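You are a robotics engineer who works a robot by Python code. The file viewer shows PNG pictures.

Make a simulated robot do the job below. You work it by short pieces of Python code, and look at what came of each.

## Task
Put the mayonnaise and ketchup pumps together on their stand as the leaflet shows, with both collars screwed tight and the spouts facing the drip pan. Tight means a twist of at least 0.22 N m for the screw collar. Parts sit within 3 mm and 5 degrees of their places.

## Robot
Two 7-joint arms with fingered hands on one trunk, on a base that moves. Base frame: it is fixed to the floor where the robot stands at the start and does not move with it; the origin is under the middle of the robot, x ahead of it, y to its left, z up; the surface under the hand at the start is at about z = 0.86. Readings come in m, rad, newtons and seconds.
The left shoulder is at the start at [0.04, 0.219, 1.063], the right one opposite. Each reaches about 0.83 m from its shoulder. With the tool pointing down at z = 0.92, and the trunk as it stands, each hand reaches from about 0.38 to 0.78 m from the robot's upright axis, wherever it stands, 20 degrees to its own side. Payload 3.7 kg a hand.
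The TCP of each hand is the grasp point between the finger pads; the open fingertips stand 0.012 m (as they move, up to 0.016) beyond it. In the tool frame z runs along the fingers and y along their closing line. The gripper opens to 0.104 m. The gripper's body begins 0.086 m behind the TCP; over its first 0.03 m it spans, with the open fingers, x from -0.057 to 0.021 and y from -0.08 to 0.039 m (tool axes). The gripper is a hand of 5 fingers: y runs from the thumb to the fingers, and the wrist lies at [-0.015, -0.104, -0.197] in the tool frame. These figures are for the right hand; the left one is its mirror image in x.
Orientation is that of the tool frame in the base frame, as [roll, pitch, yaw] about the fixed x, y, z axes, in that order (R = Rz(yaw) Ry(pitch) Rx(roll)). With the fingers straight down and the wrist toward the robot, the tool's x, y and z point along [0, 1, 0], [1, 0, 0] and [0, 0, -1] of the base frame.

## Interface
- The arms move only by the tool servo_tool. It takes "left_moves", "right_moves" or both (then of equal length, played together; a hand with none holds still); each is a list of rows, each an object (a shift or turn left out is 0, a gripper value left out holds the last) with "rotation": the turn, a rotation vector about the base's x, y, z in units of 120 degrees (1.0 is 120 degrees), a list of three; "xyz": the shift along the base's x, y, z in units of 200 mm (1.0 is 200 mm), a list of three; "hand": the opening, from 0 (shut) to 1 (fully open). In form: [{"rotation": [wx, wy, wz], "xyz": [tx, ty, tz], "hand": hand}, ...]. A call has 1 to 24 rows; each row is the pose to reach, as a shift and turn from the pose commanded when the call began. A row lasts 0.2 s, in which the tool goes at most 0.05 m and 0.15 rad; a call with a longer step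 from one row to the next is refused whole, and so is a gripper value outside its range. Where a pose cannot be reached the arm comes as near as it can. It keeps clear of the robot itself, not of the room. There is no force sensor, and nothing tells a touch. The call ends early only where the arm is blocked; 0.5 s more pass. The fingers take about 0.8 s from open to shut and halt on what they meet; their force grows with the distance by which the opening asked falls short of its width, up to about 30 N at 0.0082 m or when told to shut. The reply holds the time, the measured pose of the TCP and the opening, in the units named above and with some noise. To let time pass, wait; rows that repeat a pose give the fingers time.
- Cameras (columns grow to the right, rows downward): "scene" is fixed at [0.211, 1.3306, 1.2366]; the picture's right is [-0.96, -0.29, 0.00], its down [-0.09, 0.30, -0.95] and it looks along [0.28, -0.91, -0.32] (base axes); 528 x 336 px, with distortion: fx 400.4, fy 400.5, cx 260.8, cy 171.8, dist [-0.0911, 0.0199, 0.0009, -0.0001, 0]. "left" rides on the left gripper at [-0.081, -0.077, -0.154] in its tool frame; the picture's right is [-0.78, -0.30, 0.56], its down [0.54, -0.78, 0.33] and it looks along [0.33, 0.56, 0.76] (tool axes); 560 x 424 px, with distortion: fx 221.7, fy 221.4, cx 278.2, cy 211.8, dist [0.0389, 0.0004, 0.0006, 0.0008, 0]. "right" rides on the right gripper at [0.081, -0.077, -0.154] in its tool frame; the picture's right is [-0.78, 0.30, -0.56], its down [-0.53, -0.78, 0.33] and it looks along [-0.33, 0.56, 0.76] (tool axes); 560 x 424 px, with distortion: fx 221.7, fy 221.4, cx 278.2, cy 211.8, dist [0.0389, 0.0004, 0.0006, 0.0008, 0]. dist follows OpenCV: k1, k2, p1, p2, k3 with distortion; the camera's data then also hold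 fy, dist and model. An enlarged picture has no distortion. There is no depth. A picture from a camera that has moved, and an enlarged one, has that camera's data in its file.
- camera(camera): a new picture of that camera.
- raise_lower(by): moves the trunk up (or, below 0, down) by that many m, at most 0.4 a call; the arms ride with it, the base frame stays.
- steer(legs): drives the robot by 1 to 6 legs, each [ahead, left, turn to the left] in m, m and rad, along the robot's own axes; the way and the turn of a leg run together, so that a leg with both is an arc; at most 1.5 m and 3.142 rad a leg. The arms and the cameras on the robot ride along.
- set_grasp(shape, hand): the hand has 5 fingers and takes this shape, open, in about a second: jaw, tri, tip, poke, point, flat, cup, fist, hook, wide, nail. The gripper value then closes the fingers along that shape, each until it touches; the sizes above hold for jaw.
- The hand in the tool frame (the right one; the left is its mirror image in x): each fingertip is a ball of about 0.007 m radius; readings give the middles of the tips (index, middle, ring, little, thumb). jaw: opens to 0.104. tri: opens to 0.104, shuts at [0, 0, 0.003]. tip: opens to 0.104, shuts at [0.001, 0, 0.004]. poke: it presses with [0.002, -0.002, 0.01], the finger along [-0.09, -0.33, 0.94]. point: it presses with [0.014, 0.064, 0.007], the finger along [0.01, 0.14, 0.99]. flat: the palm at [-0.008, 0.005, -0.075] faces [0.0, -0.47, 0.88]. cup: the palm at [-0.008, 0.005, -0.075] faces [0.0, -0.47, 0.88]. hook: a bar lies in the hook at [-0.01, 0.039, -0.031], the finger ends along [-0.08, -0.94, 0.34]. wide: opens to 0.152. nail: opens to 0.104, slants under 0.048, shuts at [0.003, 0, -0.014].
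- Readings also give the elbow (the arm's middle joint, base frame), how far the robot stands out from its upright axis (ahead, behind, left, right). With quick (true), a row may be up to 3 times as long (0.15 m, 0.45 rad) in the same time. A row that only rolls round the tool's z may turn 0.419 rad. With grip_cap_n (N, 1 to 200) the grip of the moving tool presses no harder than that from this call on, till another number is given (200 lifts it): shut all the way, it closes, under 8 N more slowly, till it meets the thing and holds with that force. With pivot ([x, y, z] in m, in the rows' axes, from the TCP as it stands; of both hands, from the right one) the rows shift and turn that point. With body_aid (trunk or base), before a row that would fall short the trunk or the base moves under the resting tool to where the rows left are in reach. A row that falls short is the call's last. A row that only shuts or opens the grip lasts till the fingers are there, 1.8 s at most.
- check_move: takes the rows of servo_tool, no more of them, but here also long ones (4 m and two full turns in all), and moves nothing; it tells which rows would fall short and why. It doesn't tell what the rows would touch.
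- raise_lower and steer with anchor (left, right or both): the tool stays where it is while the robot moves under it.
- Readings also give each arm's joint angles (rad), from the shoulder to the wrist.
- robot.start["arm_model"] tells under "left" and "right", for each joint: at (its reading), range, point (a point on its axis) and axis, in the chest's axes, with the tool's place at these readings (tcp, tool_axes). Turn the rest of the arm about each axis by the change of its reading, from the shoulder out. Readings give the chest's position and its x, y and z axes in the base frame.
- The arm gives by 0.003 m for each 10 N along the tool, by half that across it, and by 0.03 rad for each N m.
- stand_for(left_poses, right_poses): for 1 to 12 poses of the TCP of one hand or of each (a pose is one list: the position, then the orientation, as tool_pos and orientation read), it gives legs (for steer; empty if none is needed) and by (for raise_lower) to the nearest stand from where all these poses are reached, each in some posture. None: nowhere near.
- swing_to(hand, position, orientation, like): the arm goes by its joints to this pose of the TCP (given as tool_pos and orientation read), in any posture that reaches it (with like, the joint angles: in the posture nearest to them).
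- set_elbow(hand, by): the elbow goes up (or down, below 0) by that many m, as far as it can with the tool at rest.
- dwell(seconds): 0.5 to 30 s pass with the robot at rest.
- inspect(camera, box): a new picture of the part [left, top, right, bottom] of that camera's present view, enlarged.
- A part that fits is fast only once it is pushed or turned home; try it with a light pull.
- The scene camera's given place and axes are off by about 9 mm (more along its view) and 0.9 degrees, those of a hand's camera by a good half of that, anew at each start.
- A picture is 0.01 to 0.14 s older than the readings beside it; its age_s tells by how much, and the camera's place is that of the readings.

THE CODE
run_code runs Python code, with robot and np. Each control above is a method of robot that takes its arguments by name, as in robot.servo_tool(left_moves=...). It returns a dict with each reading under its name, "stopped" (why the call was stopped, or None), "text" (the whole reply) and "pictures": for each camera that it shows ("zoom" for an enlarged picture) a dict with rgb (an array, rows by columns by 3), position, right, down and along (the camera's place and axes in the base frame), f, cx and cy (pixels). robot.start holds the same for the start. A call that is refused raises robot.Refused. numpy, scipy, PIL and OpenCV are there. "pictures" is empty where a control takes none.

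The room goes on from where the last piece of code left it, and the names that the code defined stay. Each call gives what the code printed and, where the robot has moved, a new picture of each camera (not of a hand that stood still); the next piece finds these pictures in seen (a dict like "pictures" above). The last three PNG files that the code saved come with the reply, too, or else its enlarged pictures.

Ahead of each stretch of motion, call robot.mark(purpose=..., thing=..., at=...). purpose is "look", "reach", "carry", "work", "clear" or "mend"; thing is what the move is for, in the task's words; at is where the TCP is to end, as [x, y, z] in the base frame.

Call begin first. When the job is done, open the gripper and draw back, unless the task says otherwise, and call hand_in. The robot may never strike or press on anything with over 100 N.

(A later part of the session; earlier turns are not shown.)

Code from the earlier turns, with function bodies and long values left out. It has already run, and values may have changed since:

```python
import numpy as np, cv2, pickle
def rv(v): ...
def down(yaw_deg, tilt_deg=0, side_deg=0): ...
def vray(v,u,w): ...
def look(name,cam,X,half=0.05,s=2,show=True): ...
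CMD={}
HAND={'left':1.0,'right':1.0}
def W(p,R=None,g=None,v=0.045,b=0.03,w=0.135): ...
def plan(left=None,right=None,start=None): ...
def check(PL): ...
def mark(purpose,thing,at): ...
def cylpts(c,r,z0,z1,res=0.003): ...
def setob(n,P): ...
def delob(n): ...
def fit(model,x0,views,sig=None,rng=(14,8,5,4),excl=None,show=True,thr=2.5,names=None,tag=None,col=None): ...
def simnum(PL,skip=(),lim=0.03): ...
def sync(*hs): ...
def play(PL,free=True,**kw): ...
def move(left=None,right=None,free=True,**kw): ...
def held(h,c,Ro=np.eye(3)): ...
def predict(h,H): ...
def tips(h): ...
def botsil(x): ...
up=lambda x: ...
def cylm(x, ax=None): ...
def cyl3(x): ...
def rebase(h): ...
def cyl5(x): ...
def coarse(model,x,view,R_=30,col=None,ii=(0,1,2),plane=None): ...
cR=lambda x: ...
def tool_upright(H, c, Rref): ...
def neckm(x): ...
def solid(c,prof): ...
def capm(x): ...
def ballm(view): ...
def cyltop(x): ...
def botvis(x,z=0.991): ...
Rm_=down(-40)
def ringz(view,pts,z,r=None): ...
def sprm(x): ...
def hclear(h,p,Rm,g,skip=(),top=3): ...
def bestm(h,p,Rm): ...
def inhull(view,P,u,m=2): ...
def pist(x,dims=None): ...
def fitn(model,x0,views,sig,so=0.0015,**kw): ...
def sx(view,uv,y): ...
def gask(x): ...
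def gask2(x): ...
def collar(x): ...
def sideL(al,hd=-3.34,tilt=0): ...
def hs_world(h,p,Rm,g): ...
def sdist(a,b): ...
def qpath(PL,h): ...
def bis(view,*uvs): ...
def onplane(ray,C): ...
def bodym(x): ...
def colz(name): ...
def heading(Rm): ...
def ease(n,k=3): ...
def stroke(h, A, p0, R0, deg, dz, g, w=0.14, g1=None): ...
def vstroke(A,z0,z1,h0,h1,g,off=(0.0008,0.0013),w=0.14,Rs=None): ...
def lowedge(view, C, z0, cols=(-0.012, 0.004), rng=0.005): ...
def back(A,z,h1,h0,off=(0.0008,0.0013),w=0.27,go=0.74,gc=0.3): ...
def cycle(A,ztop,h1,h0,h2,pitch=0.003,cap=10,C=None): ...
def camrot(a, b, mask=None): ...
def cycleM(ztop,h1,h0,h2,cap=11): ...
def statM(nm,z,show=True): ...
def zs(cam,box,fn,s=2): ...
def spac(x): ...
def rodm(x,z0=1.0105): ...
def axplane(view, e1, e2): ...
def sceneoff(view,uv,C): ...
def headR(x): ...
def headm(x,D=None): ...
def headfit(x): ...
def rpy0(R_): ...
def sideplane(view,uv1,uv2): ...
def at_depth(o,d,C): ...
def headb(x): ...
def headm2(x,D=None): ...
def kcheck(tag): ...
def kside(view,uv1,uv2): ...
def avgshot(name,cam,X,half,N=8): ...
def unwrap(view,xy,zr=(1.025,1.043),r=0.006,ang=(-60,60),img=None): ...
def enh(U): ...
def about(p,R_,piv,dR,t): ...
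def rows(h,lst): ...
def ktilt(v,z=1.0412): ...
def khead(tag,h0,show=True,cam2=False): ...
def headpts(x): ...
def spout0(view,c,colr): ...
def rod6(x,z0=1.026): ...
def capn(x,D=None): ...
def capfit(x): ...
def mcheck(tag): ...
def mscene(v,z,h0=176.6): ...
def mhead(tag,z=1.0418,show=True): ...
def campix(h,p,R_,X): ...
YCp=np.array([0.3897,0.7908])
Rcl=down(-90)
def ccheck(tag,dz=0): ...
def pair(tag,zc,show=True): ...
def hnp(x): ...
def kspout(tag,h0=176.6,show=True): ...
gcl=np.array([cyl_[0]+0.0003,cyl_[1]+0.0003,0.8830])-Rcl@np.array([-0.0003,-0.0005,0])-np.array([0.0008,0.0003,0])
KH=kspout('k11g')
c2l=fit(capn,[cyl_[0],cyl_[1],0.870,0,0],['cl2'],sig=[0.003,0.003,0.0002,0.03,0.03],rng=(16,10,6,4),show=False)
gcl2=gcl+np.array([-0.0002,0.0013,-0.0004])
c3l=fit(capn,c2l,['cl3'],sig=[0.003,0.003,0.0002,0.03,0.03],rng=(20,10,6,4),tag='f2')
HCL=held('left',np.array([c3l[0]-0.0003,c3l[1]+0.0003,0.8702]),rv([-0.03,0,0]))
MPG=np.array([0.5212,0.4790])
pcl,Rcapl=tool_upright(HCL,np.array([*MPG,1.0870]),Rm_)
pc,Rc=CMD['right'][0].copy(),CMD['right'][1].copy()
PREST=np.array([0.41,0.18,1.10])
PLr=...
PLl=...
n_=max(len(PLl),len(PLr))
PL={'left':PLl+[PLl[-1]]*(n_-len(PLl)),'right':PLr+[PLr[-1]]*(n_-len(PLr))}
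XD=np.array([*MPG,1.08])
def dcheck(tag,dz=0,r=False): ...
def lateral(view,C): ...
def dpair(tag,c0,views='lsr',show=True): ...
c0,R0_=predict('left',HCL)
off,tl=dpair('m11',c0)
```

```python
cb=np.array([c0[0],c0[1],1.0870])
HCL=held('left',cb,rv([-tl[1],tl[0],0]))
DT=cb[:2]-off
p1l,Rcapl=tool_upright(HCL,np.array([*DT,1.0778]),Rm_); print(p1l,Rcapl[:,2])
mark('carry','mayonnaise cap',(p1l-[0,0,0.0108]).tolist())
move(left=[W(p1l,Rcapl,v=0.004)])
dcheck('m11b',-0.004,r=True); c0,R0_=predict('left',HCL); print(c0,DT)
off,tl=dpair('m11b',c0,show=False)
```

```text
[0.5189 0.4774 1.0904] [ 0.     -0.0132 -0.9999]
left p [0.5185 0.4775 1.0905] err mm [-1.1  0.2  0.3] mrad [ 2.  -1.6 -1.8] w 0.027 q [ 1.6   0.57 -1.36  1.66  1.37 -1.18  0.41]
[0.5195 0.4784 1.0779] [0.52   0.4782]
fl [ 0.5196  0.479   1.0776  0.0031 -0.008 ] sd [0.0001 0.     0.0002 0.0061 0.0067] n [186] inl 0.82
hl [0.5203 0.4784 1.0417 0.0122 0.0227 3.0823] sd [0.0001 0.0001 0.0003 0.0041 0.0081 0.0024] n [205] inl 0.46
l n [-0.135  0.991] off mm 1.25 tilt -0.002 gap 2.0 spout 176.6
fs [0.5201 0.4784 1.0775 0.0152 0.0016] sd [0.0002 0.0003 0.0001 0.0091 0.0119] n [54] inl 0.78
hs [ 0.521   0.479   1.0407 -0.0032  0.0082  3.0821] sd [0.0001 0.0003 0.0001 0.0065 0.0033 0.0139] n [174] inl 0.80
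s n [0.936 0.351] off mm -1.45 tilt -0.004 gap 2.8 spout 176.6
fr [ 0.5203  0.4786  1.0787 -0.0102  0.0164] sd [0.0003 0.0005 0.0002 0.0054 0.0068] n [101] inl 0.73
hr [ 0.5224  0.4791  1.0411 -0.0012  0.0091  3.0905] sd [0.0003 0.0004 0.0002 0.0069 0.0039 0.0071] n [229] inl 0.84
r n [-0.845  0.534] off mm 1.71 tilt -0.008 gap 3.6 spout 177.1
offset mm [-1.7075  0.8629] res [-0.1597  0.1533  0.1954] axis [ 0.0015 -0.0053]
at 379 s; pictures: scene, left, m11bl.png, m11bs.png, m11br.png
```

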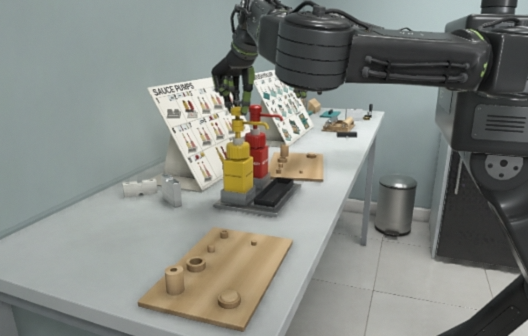

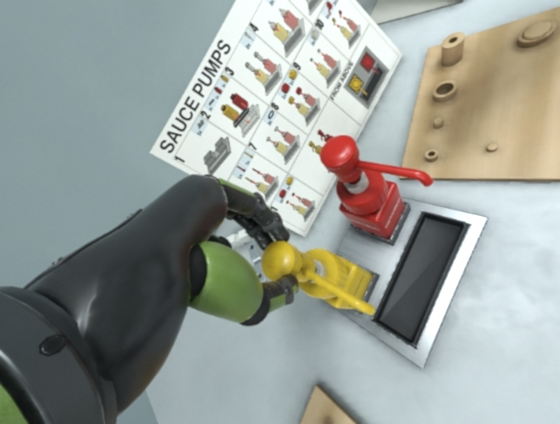

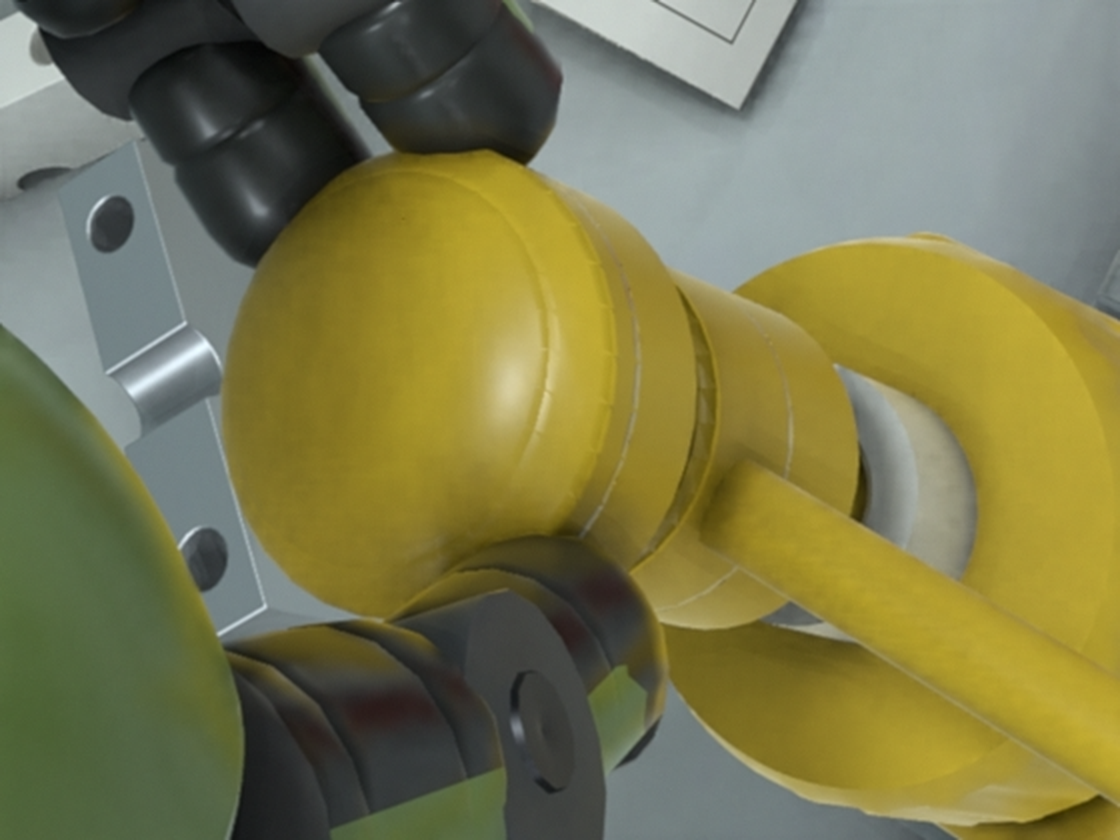

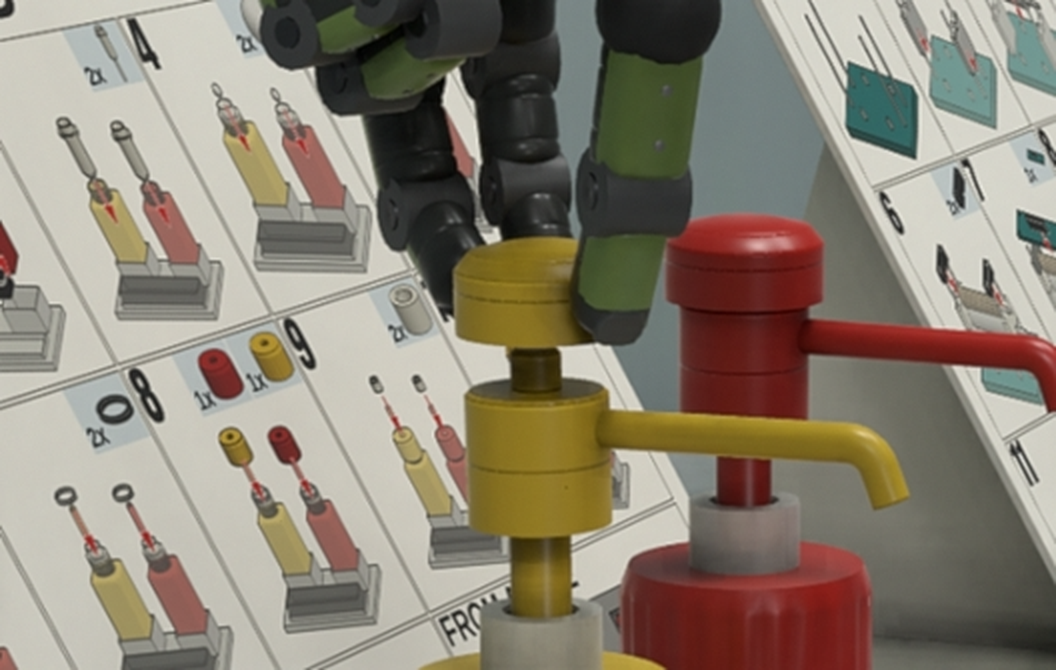

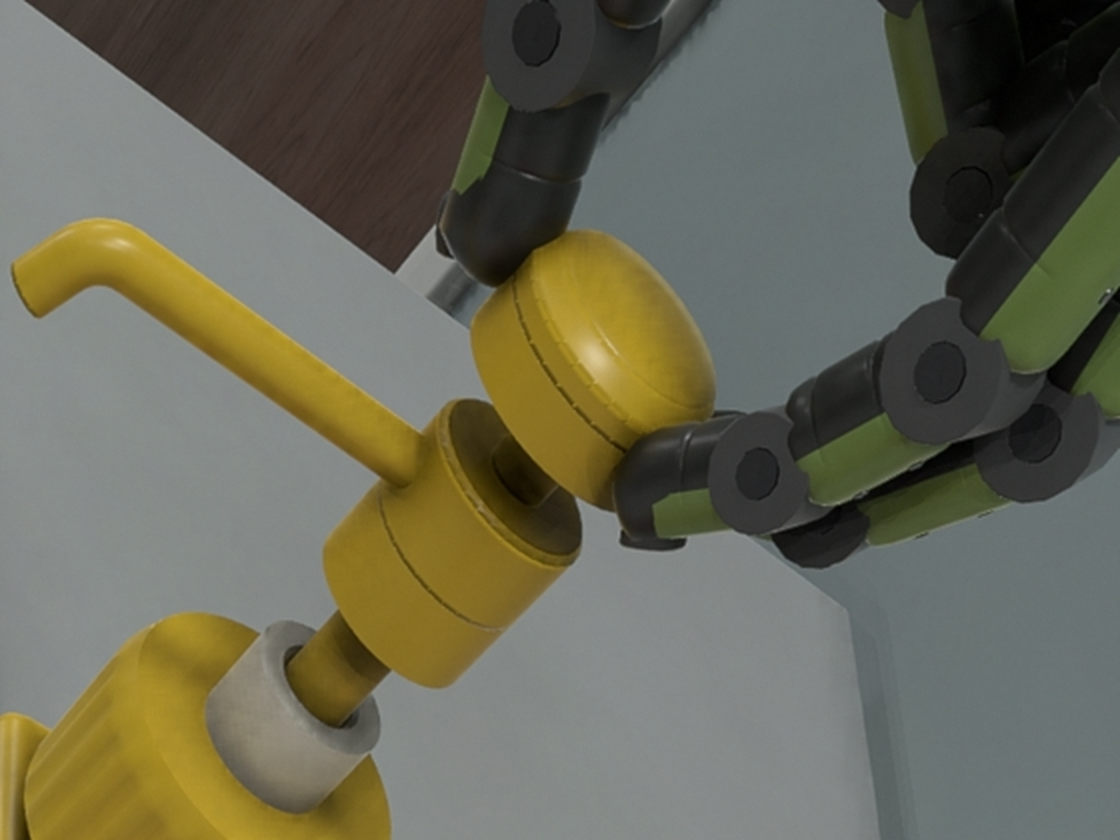

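```python
p2l=p1l+np.array([0.0015,-0.0008,0])
play({'left':[(p2l-[0,0,0.0008],Rcapl,HAND['left'])]})
look('m11cl','left',XD+[-0.006,0,-0.008],half=0.042,show=False); look('m11cs','scene',XD+[0,0,-0.004],half=0.04,show=False); look('m11cr','right',XD+[0,0,-0.004],half=0.04,show=False)
c0,R0_=predict('left',HCL); off,tl=dpair('m11c',c0,show=False)
if np.linalg.norm(off)<0.0011:
    p2l=p2l-np.array([*off,0])*0.6
    mark('work','mayonnaise cap',(p2l-[0,0,0.0108]).tolist())
    move(left=[W(p2l-[0,0,0.0115],Rcapl,v=0.0025)],free=False)
    dcheck('m11d',-0.004,r=True)
```

```text
left p [0.5204 0.4767 1.0893] err mm [ 0.   0.2 -0.6] mrad [ 3.8 -1.9 -2.6] w 0.027 q [ 1.6   0.57 -1.37  1.65  1.37 -1.18  0.41]
fl [ 0.5216  0.4782  1.0764  0.0038 -0.0136] sd [0.0001 0.     0.0002 0.0065 0.007 ] n [179] inl 0.84
hl [0.5203 0.4778 1.0417 0.0045 0.026  3.0894] sd [0.0001 0.0001 0.0003 0.0038 0.0059 0.0018] n [221] inl 0.60
l n [-0.143  0.99 ] off mm 0.50 tilt -0.002 gap 0.7 spout 177.0
fs [ 0.522   0.4775  1.0766  0.0126 -0.0138] sd [0.0002 0.0003 0.0001 0.0086 0.0125] n [55] inl 0.80
hs [ 0.521   0.479   1.0407 -0.0027  0.0073  3.0823] sd [0.0002 0.0003 0.0001 0.0065 0.0032 0.0132] n [167] inl 0.82
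s n [0.936 0.351] off mm 0.10 tilt -0.017 gap 1.9 spout 176.6
fr [ 0.5218  0.4778  1.078  -0.0102  0.0152] sd [0.0003 0.0005 0.0002 0.0056 0.0072] n [100] inl 0.70
hr [ 0.5223  0.4792  1.0411 -0.0015  0.0113  3.0947] sd [0.0003 0.0004 0.0003 0.007  0.0041 0.0074] n [216] inl 0.83
r n [-0.845  0.534] off mm 0.03 tilt -0.007 gap 2.9 spout 177.3
offset mm [0.0614 0.4073] res [-0.1071  0.1021  0.1312] axis [-0.0076 -0.01  ]
left p [0.5208 0.4756 1.0806] err mm [ 0.5 -0.8  1.7] mrad [ 2.2 -3.8 -1.1] w 0.0271 q [ 1.58  0.57 -1.37  1.65  1.35 -1.16  0.41]
at 381 s; pictures: scene, left, m11dl.png, m11ds.png, m11dr.png
```

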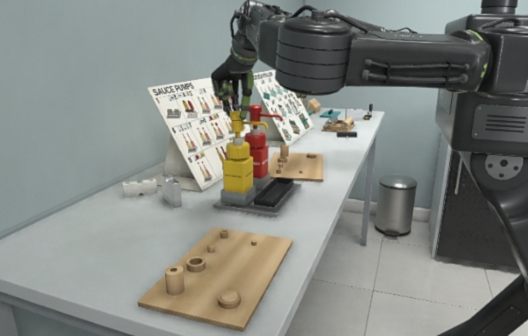

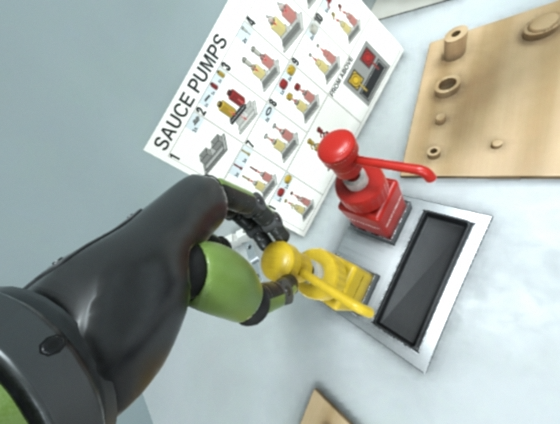

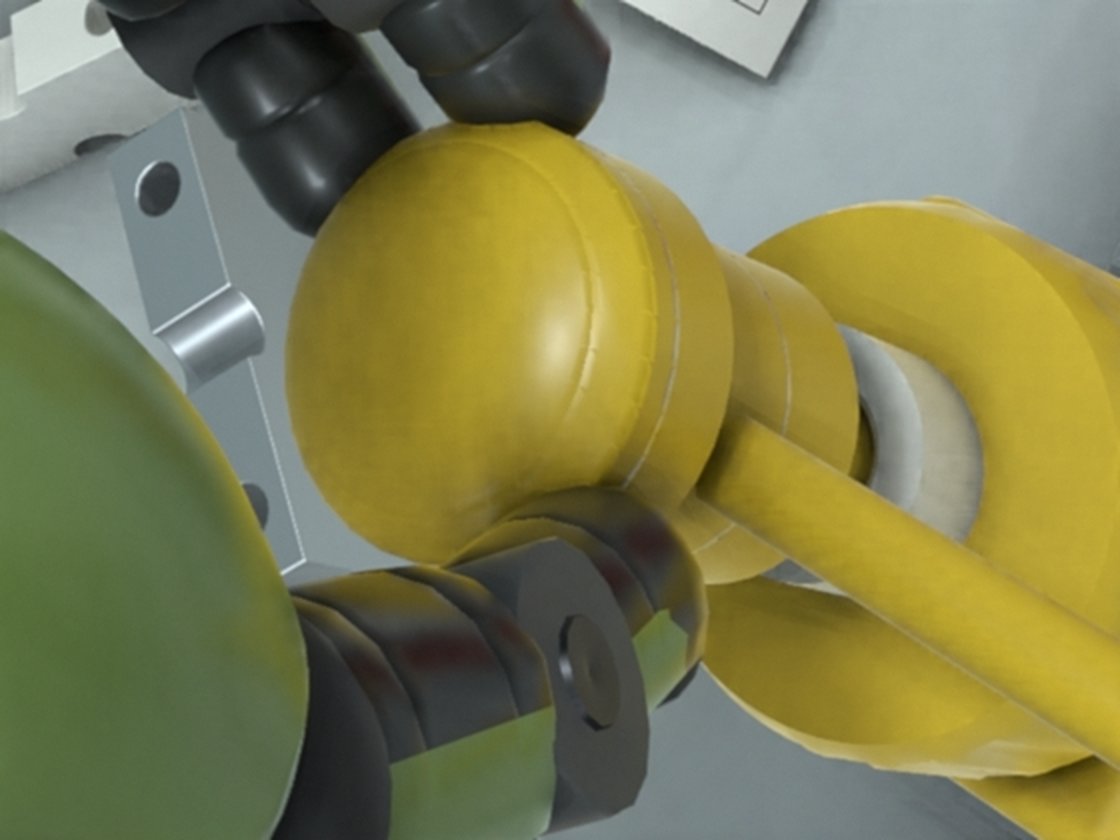

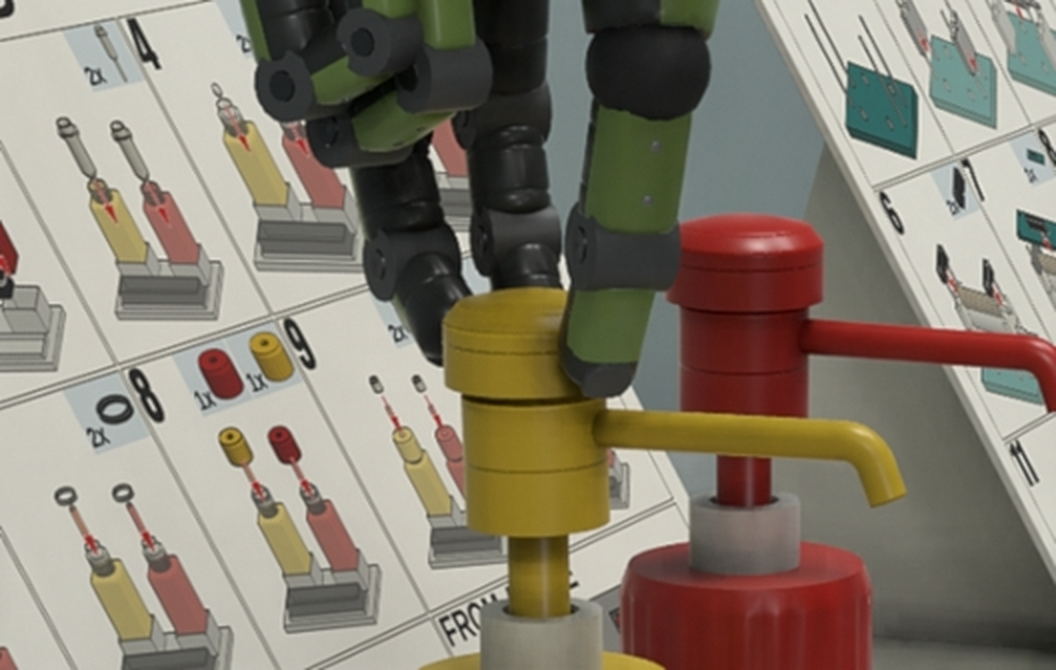

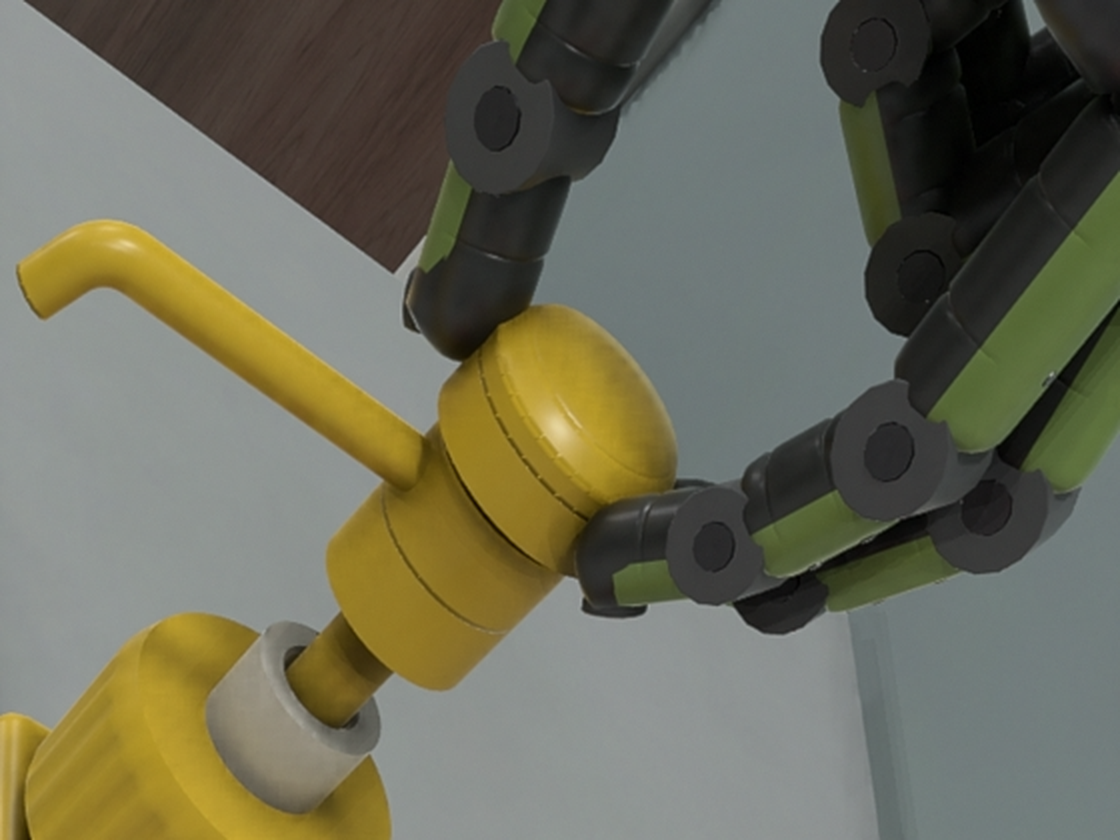

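```python
g_=HAND['left']
play({'left':[(p2l-[0,0,z],Rcapl,g_) for z in (0.0135,0.0155,0.0175,0.019)]},free=False)
look('m11es','scene',XD+[0,0,-0.012],half=0.04)
ppl=np.array([p2l[0],p2l[1]+0.0004,0])
mark('work','mayonnaise cap',[p2l[0],p2l[1],1.085])
play({'left':[(ppl+[0,0,z],Rcapl,g_) for z in (1.076,1.080,1.083,1.085)]},free=False)
look('m11fs','scene',XD+[0,0,-0.012],half=0.04); look('m11fr','right',XD+[0,0,-0.004],half=0.04)
```

```text
left p [0.52   0.4747 1.0784] err mm [-0.4 -1.7  7. ] mrad [-5.6 -0.5 -1.6] w 0.0273 q [ 1.57  0.57 -1.37  1.65  1.35 -1.15  0.41]
left p [0.5202 0.4758 1.0849] err mm [-0.1 -1.  -0.1] mrad [-1.1  3.6 -2.1] w 0.0271 q [ 1.58  0.57 -1.36  1.65  1.36 -1.18  0.4 ]
at 383 s; pictures: scene, left, m11es.png, m11fs.png, m11fr.png
```

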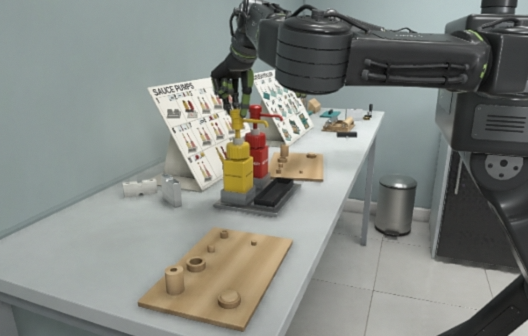

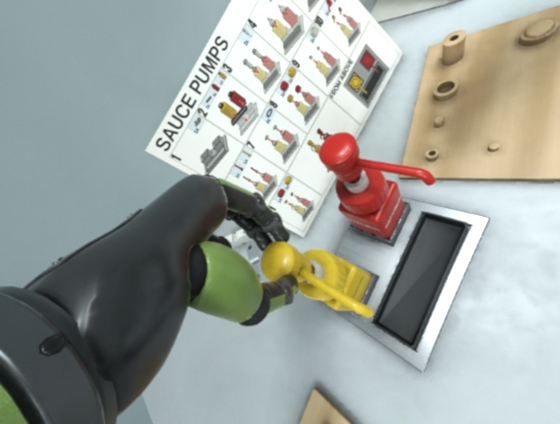

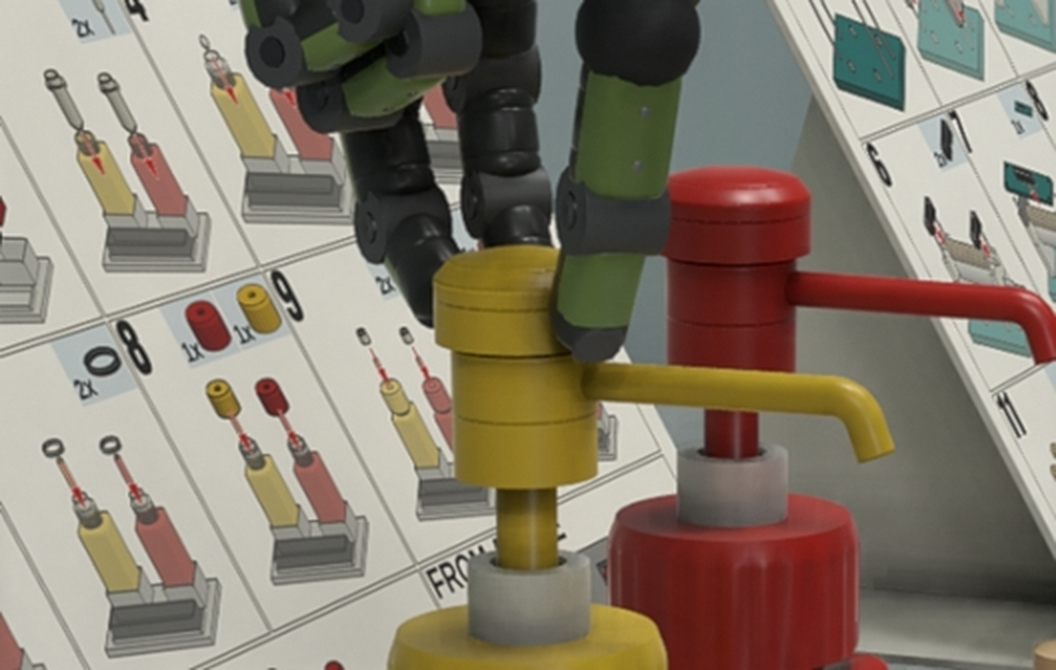

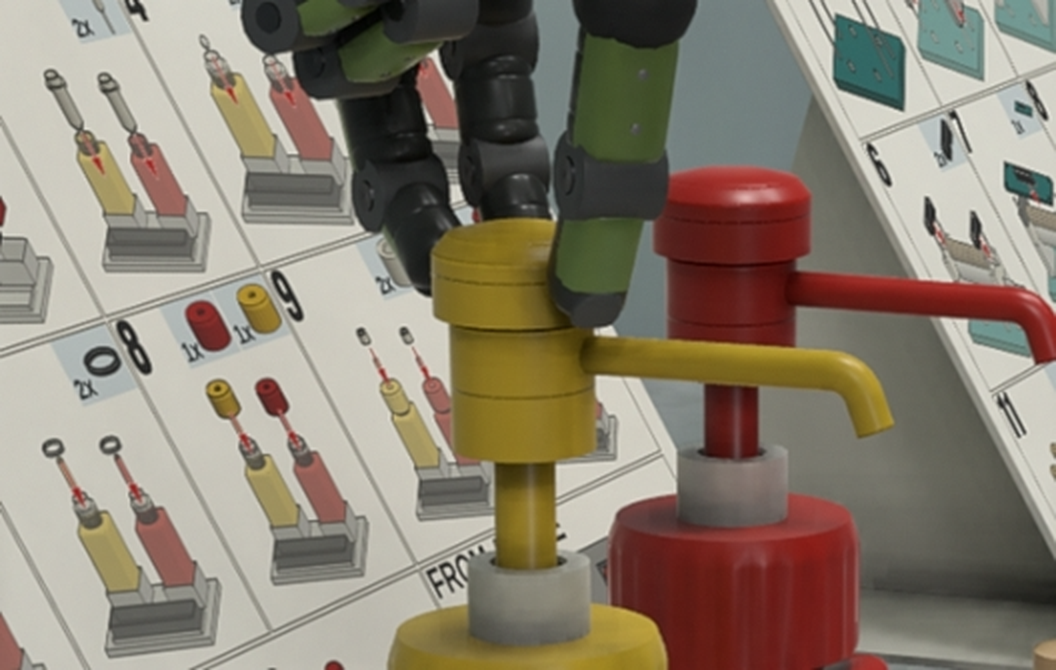

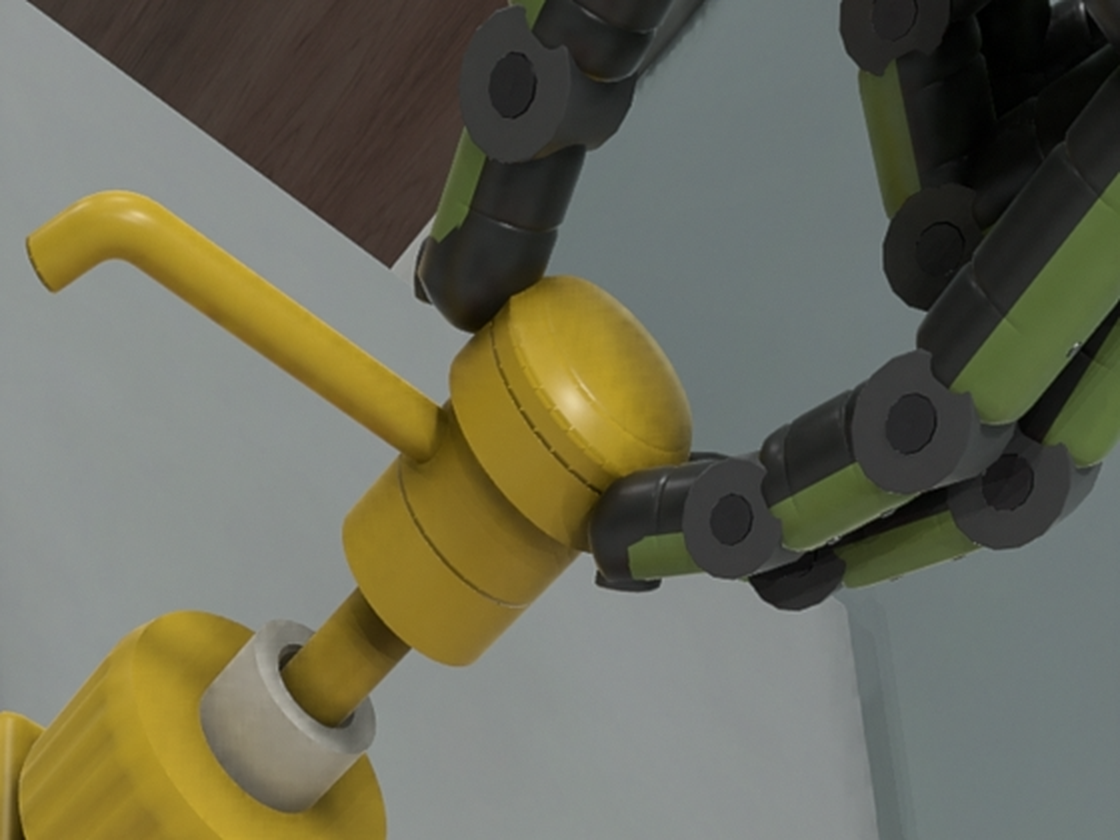

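```python
pe=ppl+[-0.0003,0.0006,0]
mark('carry','mayonnaise cap',[pe[0],pe[1],1.0785])
play({'left':[(pe+[0,0,z],Rcapl,g_) for z in (1.0825,1.080,1.0785)]},free=False)
play({'left':[(pe+[0,0,1.0785],Rcapl,g_)]},free=False,grip_cap_n=3)
def mspout(tag,h0=176.6,show=True):
    look(tag,'left',np.array([0.495,0.48,1.058]),half=0.06,show=False)
    x=fit(hnp,[0.5205,0.4785,1.0417,0.005,0.012,np.radians(h0)],[tag],sig=[0.003,0.003,0.0003,0.006,0.006,0.1],rng=(20,12,6,4),tag='f1',show=show)
    print('spout %.1f'%np.degrees(x[5])); return x
x=mspout('m11g')
```

```text
left p [0.5199 0.4766 1.0792] err mm [-0.1 -0.7  0.7] mrad [-0.   3.3 -2.3] w 0.0267 q [ 1.57  0.57 -1.36  1.66  1.35 -1.17  0.41]
left p [0.52   0.4765 1.0794] err mm [-0.1 -0.9  0.9] mrad [ 0.2  3.3 -2.4] w 0.0267 q [ 1.57  0.57 -1.36  1.66  1.35 -1.17  0.41]
f1 [0.5203 0.4785 1.0418 0.0057 0.0112 3.0562] sd [0.0002 0.0001 0.0003 0.0045 0.0047 0.0019] n [198] inl 0.65
spout 175.1
at 385 s; pictures: scene, left, f1.png
```

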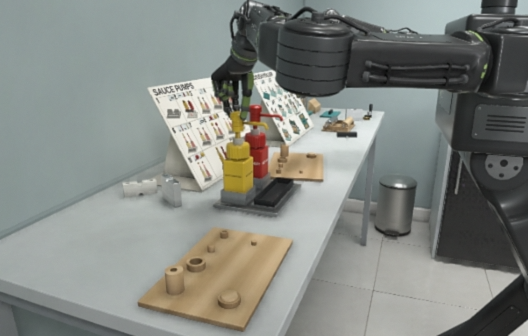

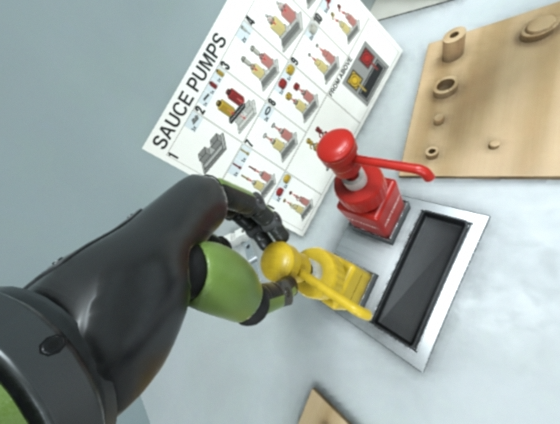

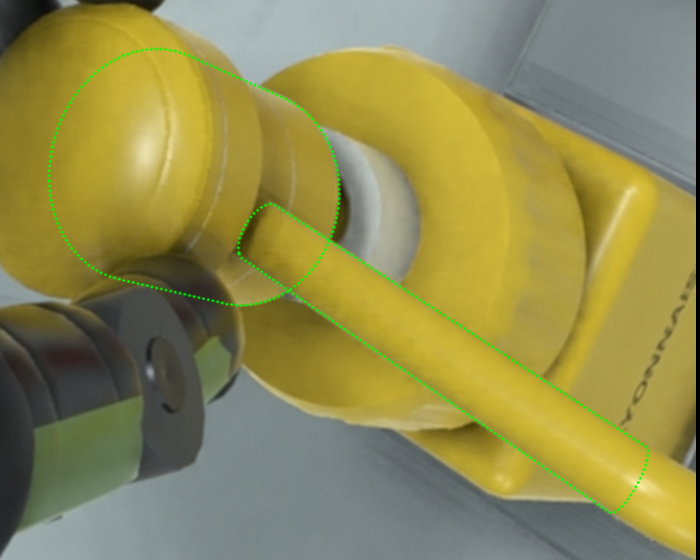

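```python
pc,Rc=CMD['left'][0].copy(),CMD['left'][1].copy()
p_,R_=about(pc,Rc,pc+Rc@HCL[0],rv([0,0,np.radians(1.5)]),1); p_=p_+[0,0,0.0003]
mark('clear','mayonnaise cap',(p_+[0,0,0.045]).tolist())
play({'left':[(p_,R_,g_),(p_,R_,g_)]+[(p_,R_,g) for g in (0.23,0.27,0.32,0.52)]},free=False)
MH=mspout('m11h')
setob('mhead',headpts(MH)); setob('mcap',cylpts(MH[:2],0.017,1.067,1.085))
for p_,hd in (([0.42,0.68,1.15],-60),([0.40,0.68,1.16],-50),([0.41,0.67,1.18],-70)):
    print(p_,hd,campix('left',np.array(p_),down(hd),[0.521,0.479,1.08]),campix('left',np.array(p_),down(hd),[0.517,0.367,1.08])[0],campix('left',np.array(p_),down(hd),[0.446,0.426,0.88])[0],bestm('left',np.array(p_),down(hd)))
```

```text
left p [0.5191 0.4769 1.0794] err mm [-1.  -0.4  0.6] mrad [-0.6  4.2 -1. ] w 0.0543 q [ 1.58  0.57 -1.37  1.66  1.34 -1.17  0.44]
f1 [0.5189 0.4782 1.0418 0.0084 0.0109 3.1007] sd [0.0001 0.0001 0.0003 0.0045 0.0042 0.0017] n [204] inl 0.75
spout 177.7
[0.42, 0.68, 1.15] -60 (array([267., 135.]), array([0.311, 0.706, 1.304])) [278.  81.] [353. 160.] 0.7
[0.4, 0.68, 1.16] -50 (array([280., 127.]), array([0.288, 0.687, 1.314])) [300.  69.] [366. 158.] 0.57
[0.41, 0.67, 1.18] -70 (array([256., 167.]), array([0.308, 0.715, 1.334])) [259. 119.] [334. 178.] 0.66
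at 387 s; pictures: scene, left, f1.png
```

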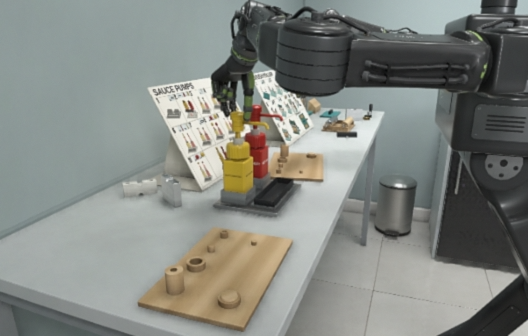

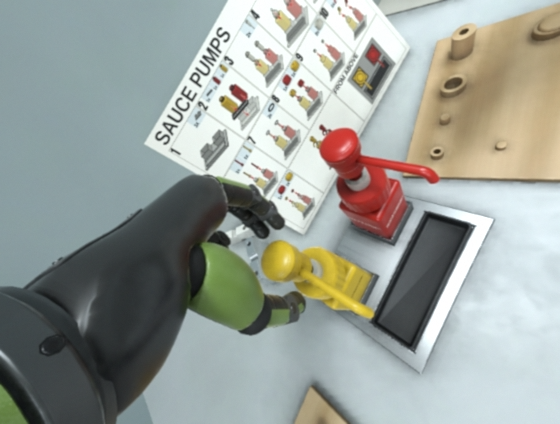

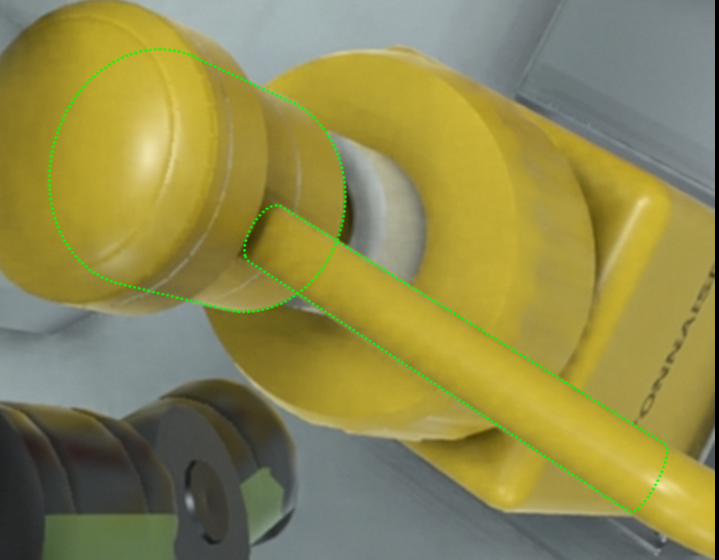

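```python
pc,Rc=CMD['left'][0].copy(),CMD['left'][1].copy()
PEND=np.array([0.42,0.68,1.17])
PL=plan(left=[W(pc+[0,0,0.048],Rc,0.52,v=0.025,b=0.012),W([0.485,0.56,1.15],down(-48),0.7,b=0.04),W(PEND,down(-60),0.85,v=0.035)])
check(PL); simnum(PL)
mark('clear','mayonnaise cap',PEND.tolist())
play(PL)
XA=np.array([0.49,0.423,0.98])
look('finl','left',XA,half=0.15); look('fins','scene',XA,half=0.15); look('finr','right',XA,half=0.14)
```

```text
10 rows: every row is in reach
left err 0.0000 [ 1.62  1.14 -1.11  1.78  1.93 -1.44 -0.33] [0.167 0.925 1.23 ] {('hand', 'mhead'): (0.017, 0), ('hand', 'mcap'): (0.008, 0)}
left p [0.4197 0.6808 1.1703] err mm [-0.8  2.   0.6] mrad [-1.8 -0.   0.9] w 0.0904 q [ 1.61  1.14 -1.1   1.79  1.92 -1.45 -0.32]
at 391 s; pictures: scene, left, finl.png, fins.png, finr.png
```

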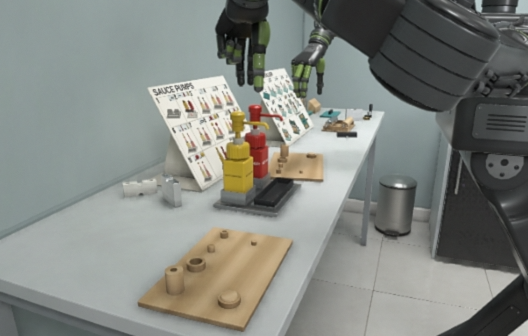

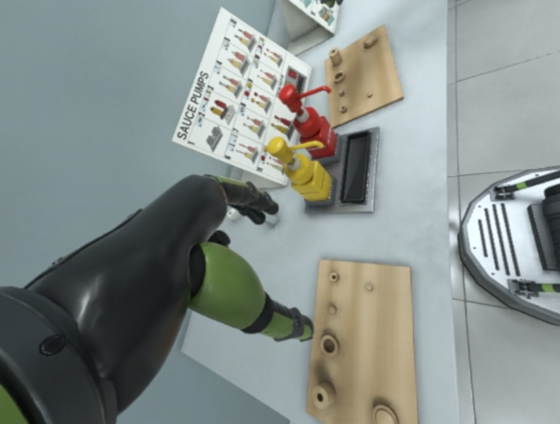

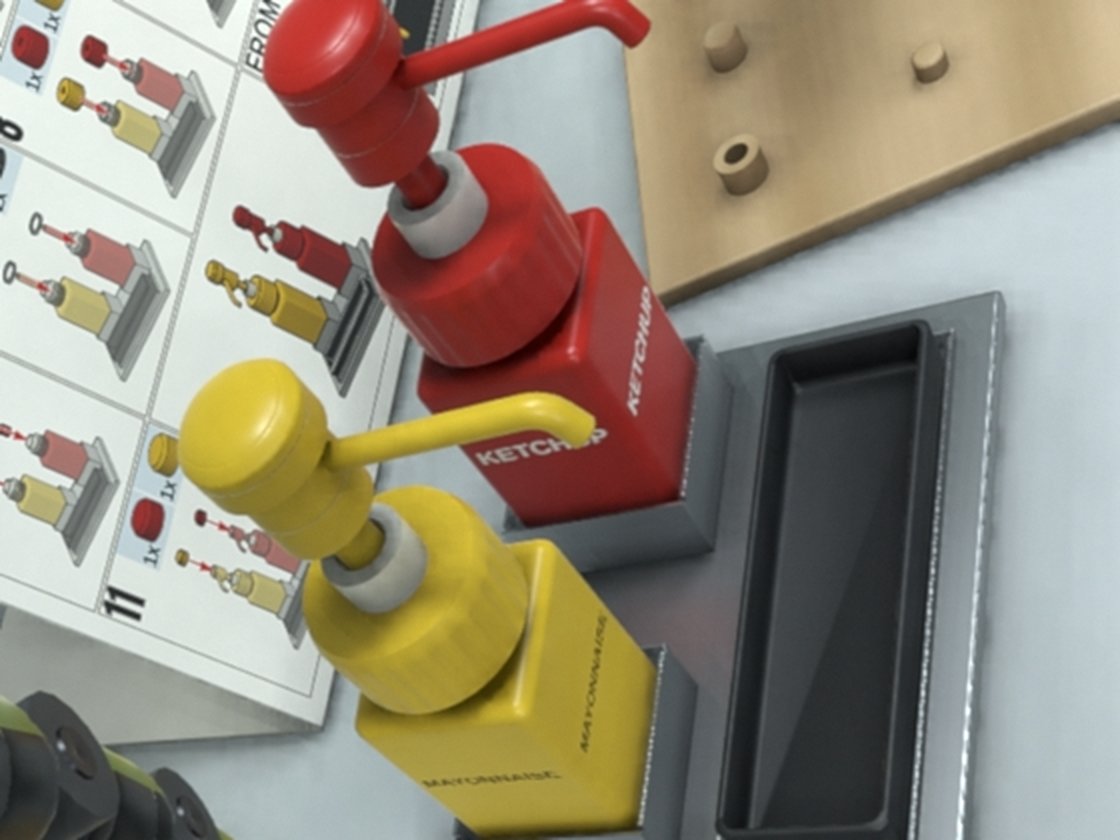

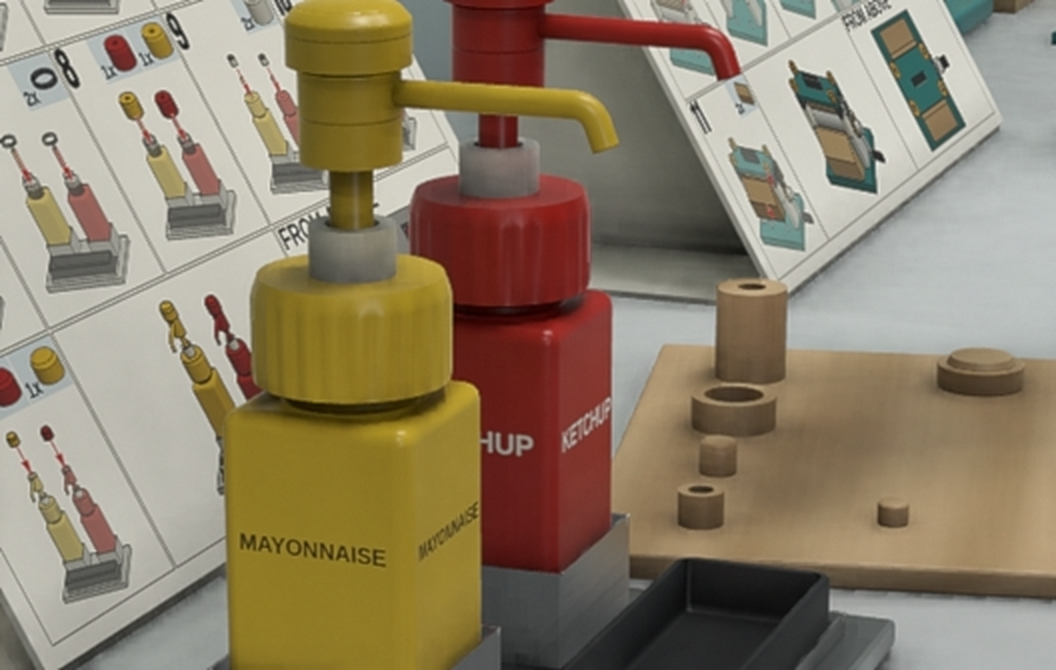

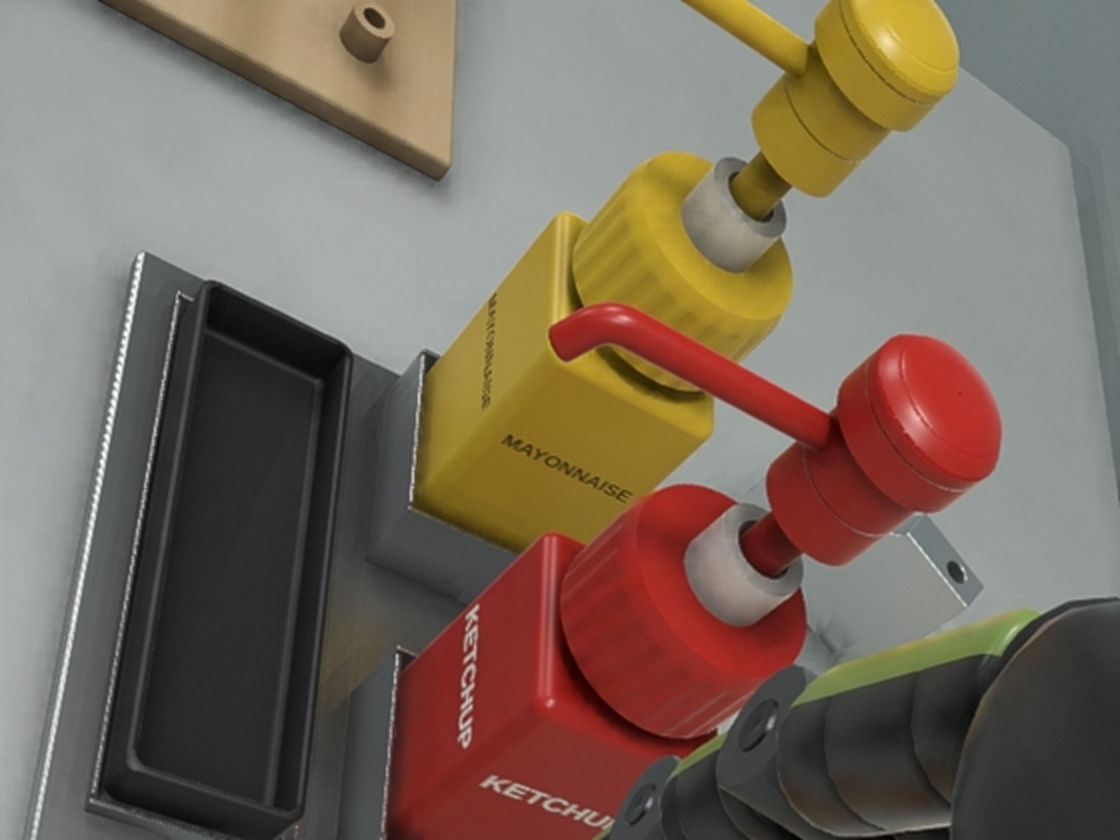

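```python
def full(x):
    Ro=headR(x); c=np.array(x[:3])+Ro@[0,0,0.026]
    M=headm(x)
    return [M[0],M[2]]+capn([*c,x[3],x[4]])
for nm,c in (('ketchup',[0.5168,0.3665]),('mayo',[0.5208,0.4788])):
    Xc=np.array([c[0]-0.02,c[1],1.055]); vs=[]
    for cam in ('left','right','scene'):
        look('z'+nm+cam,cam,Xc,half=0.06,show=False); vs.append('z'+nm+cam)
    x=fitn(full,[*c,1.0412,0,0.005,np.radians(176.7)],vs,sig=[0.003,0.003,0.002,0.03,0.03,0.1],rng=(16,10,6,4),tag='fin_'+nm)
    print(nm,'head bottom',np.round(x[:3],4),'lean deg %.1f'%np.degrees(np.hypot(x[3],x[4])),'spout %.1f (stand 176.7)'%np.degrees(x[5]))
    y0={'ketchup':0.3665,'mayo':0.4788}[nm]
    look('zc'+nm,'scene',np.array([c[0],c[1],1.02]),half=0.05,show=False)
    cc=fit(collar,[c[0],y0,1.0098,0,0],['zc'+nm],sig=[0.003,0.0003,0.003,0.01,0.03],rng=(14,8,4),show=False,tag='collar')
    ss=fit(spac,[c[0],y0,1.024,0,0],['zc'+nm],sig=[0.003,0.0003,0.003,0.01,0.02],rng=(10,6,4),show=False,tag='spacer')
look('fins2','scene',np.array([0.49,0.423,0.975]),half=0.19)
```

```text
fin_ketchup [ 0.5165  0.3661  1.0402  0.0119 -0.0134  3.0807  0.0003 -0.0006  0.0012  0.0005 -0.0011 -0.    ] sd [0.0003 0.0005 0.0004 0.0032 0.0009 0.0012 0.0004 0.0005 0.0004 0.0004 0.0013 0.0004] n [281, 329, 186] inl 0.74
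ketchup head bottom [0.5165 0.3661 1.0402] lean deg 1.0 spout 176.5 (stand 176.7)
collar [ 0.516   0.3665  1.0094 -0.0023 -0.0027] sd [0.0002 0.0003 0.0001 0.0031 0.0036] n [150] inl 0.71
spacer [0.5163 0.3665 1.0235 0.0041 0.0026] sd [0.0002 0.0003 0.0001 0.0081 0.0108] n [80] inl 0.79
fin_mayo [ 0.5215  0.4778  1.0404 -0.0048 -0.0041  3.0996  0.0003 -0.001   0.0008  0.0001  0.0002  0.0002] sd [0.0003 0.0003 0.0004 0.0031 0.0009 0.0015 0.0004 0.0005 0.0004 0.0005 0.0012 0.0004] n [267, 314, 210] inl 0.69
mayo head bottom [0.5215 0.4778 1.0404] lean deg 0.4 spout 177.6 (stand 176.7)
collar [ 0.5219  0.4789  1.0095 -0.01   -0.0023] sd [0.0002 0.0003 0.0001 0.0031 0.0037] n [179] inl 0.72
spacer [ 0.5214  0.4788  1.0236  0.0018 -0.001 ] sd [0.0002 0.0003 0.0001 0.0063 0.009 ] n [91] inl 0.89
at 391 s; pictures: fin_ketchup.png, fin_mayo.png, fins2.png
```

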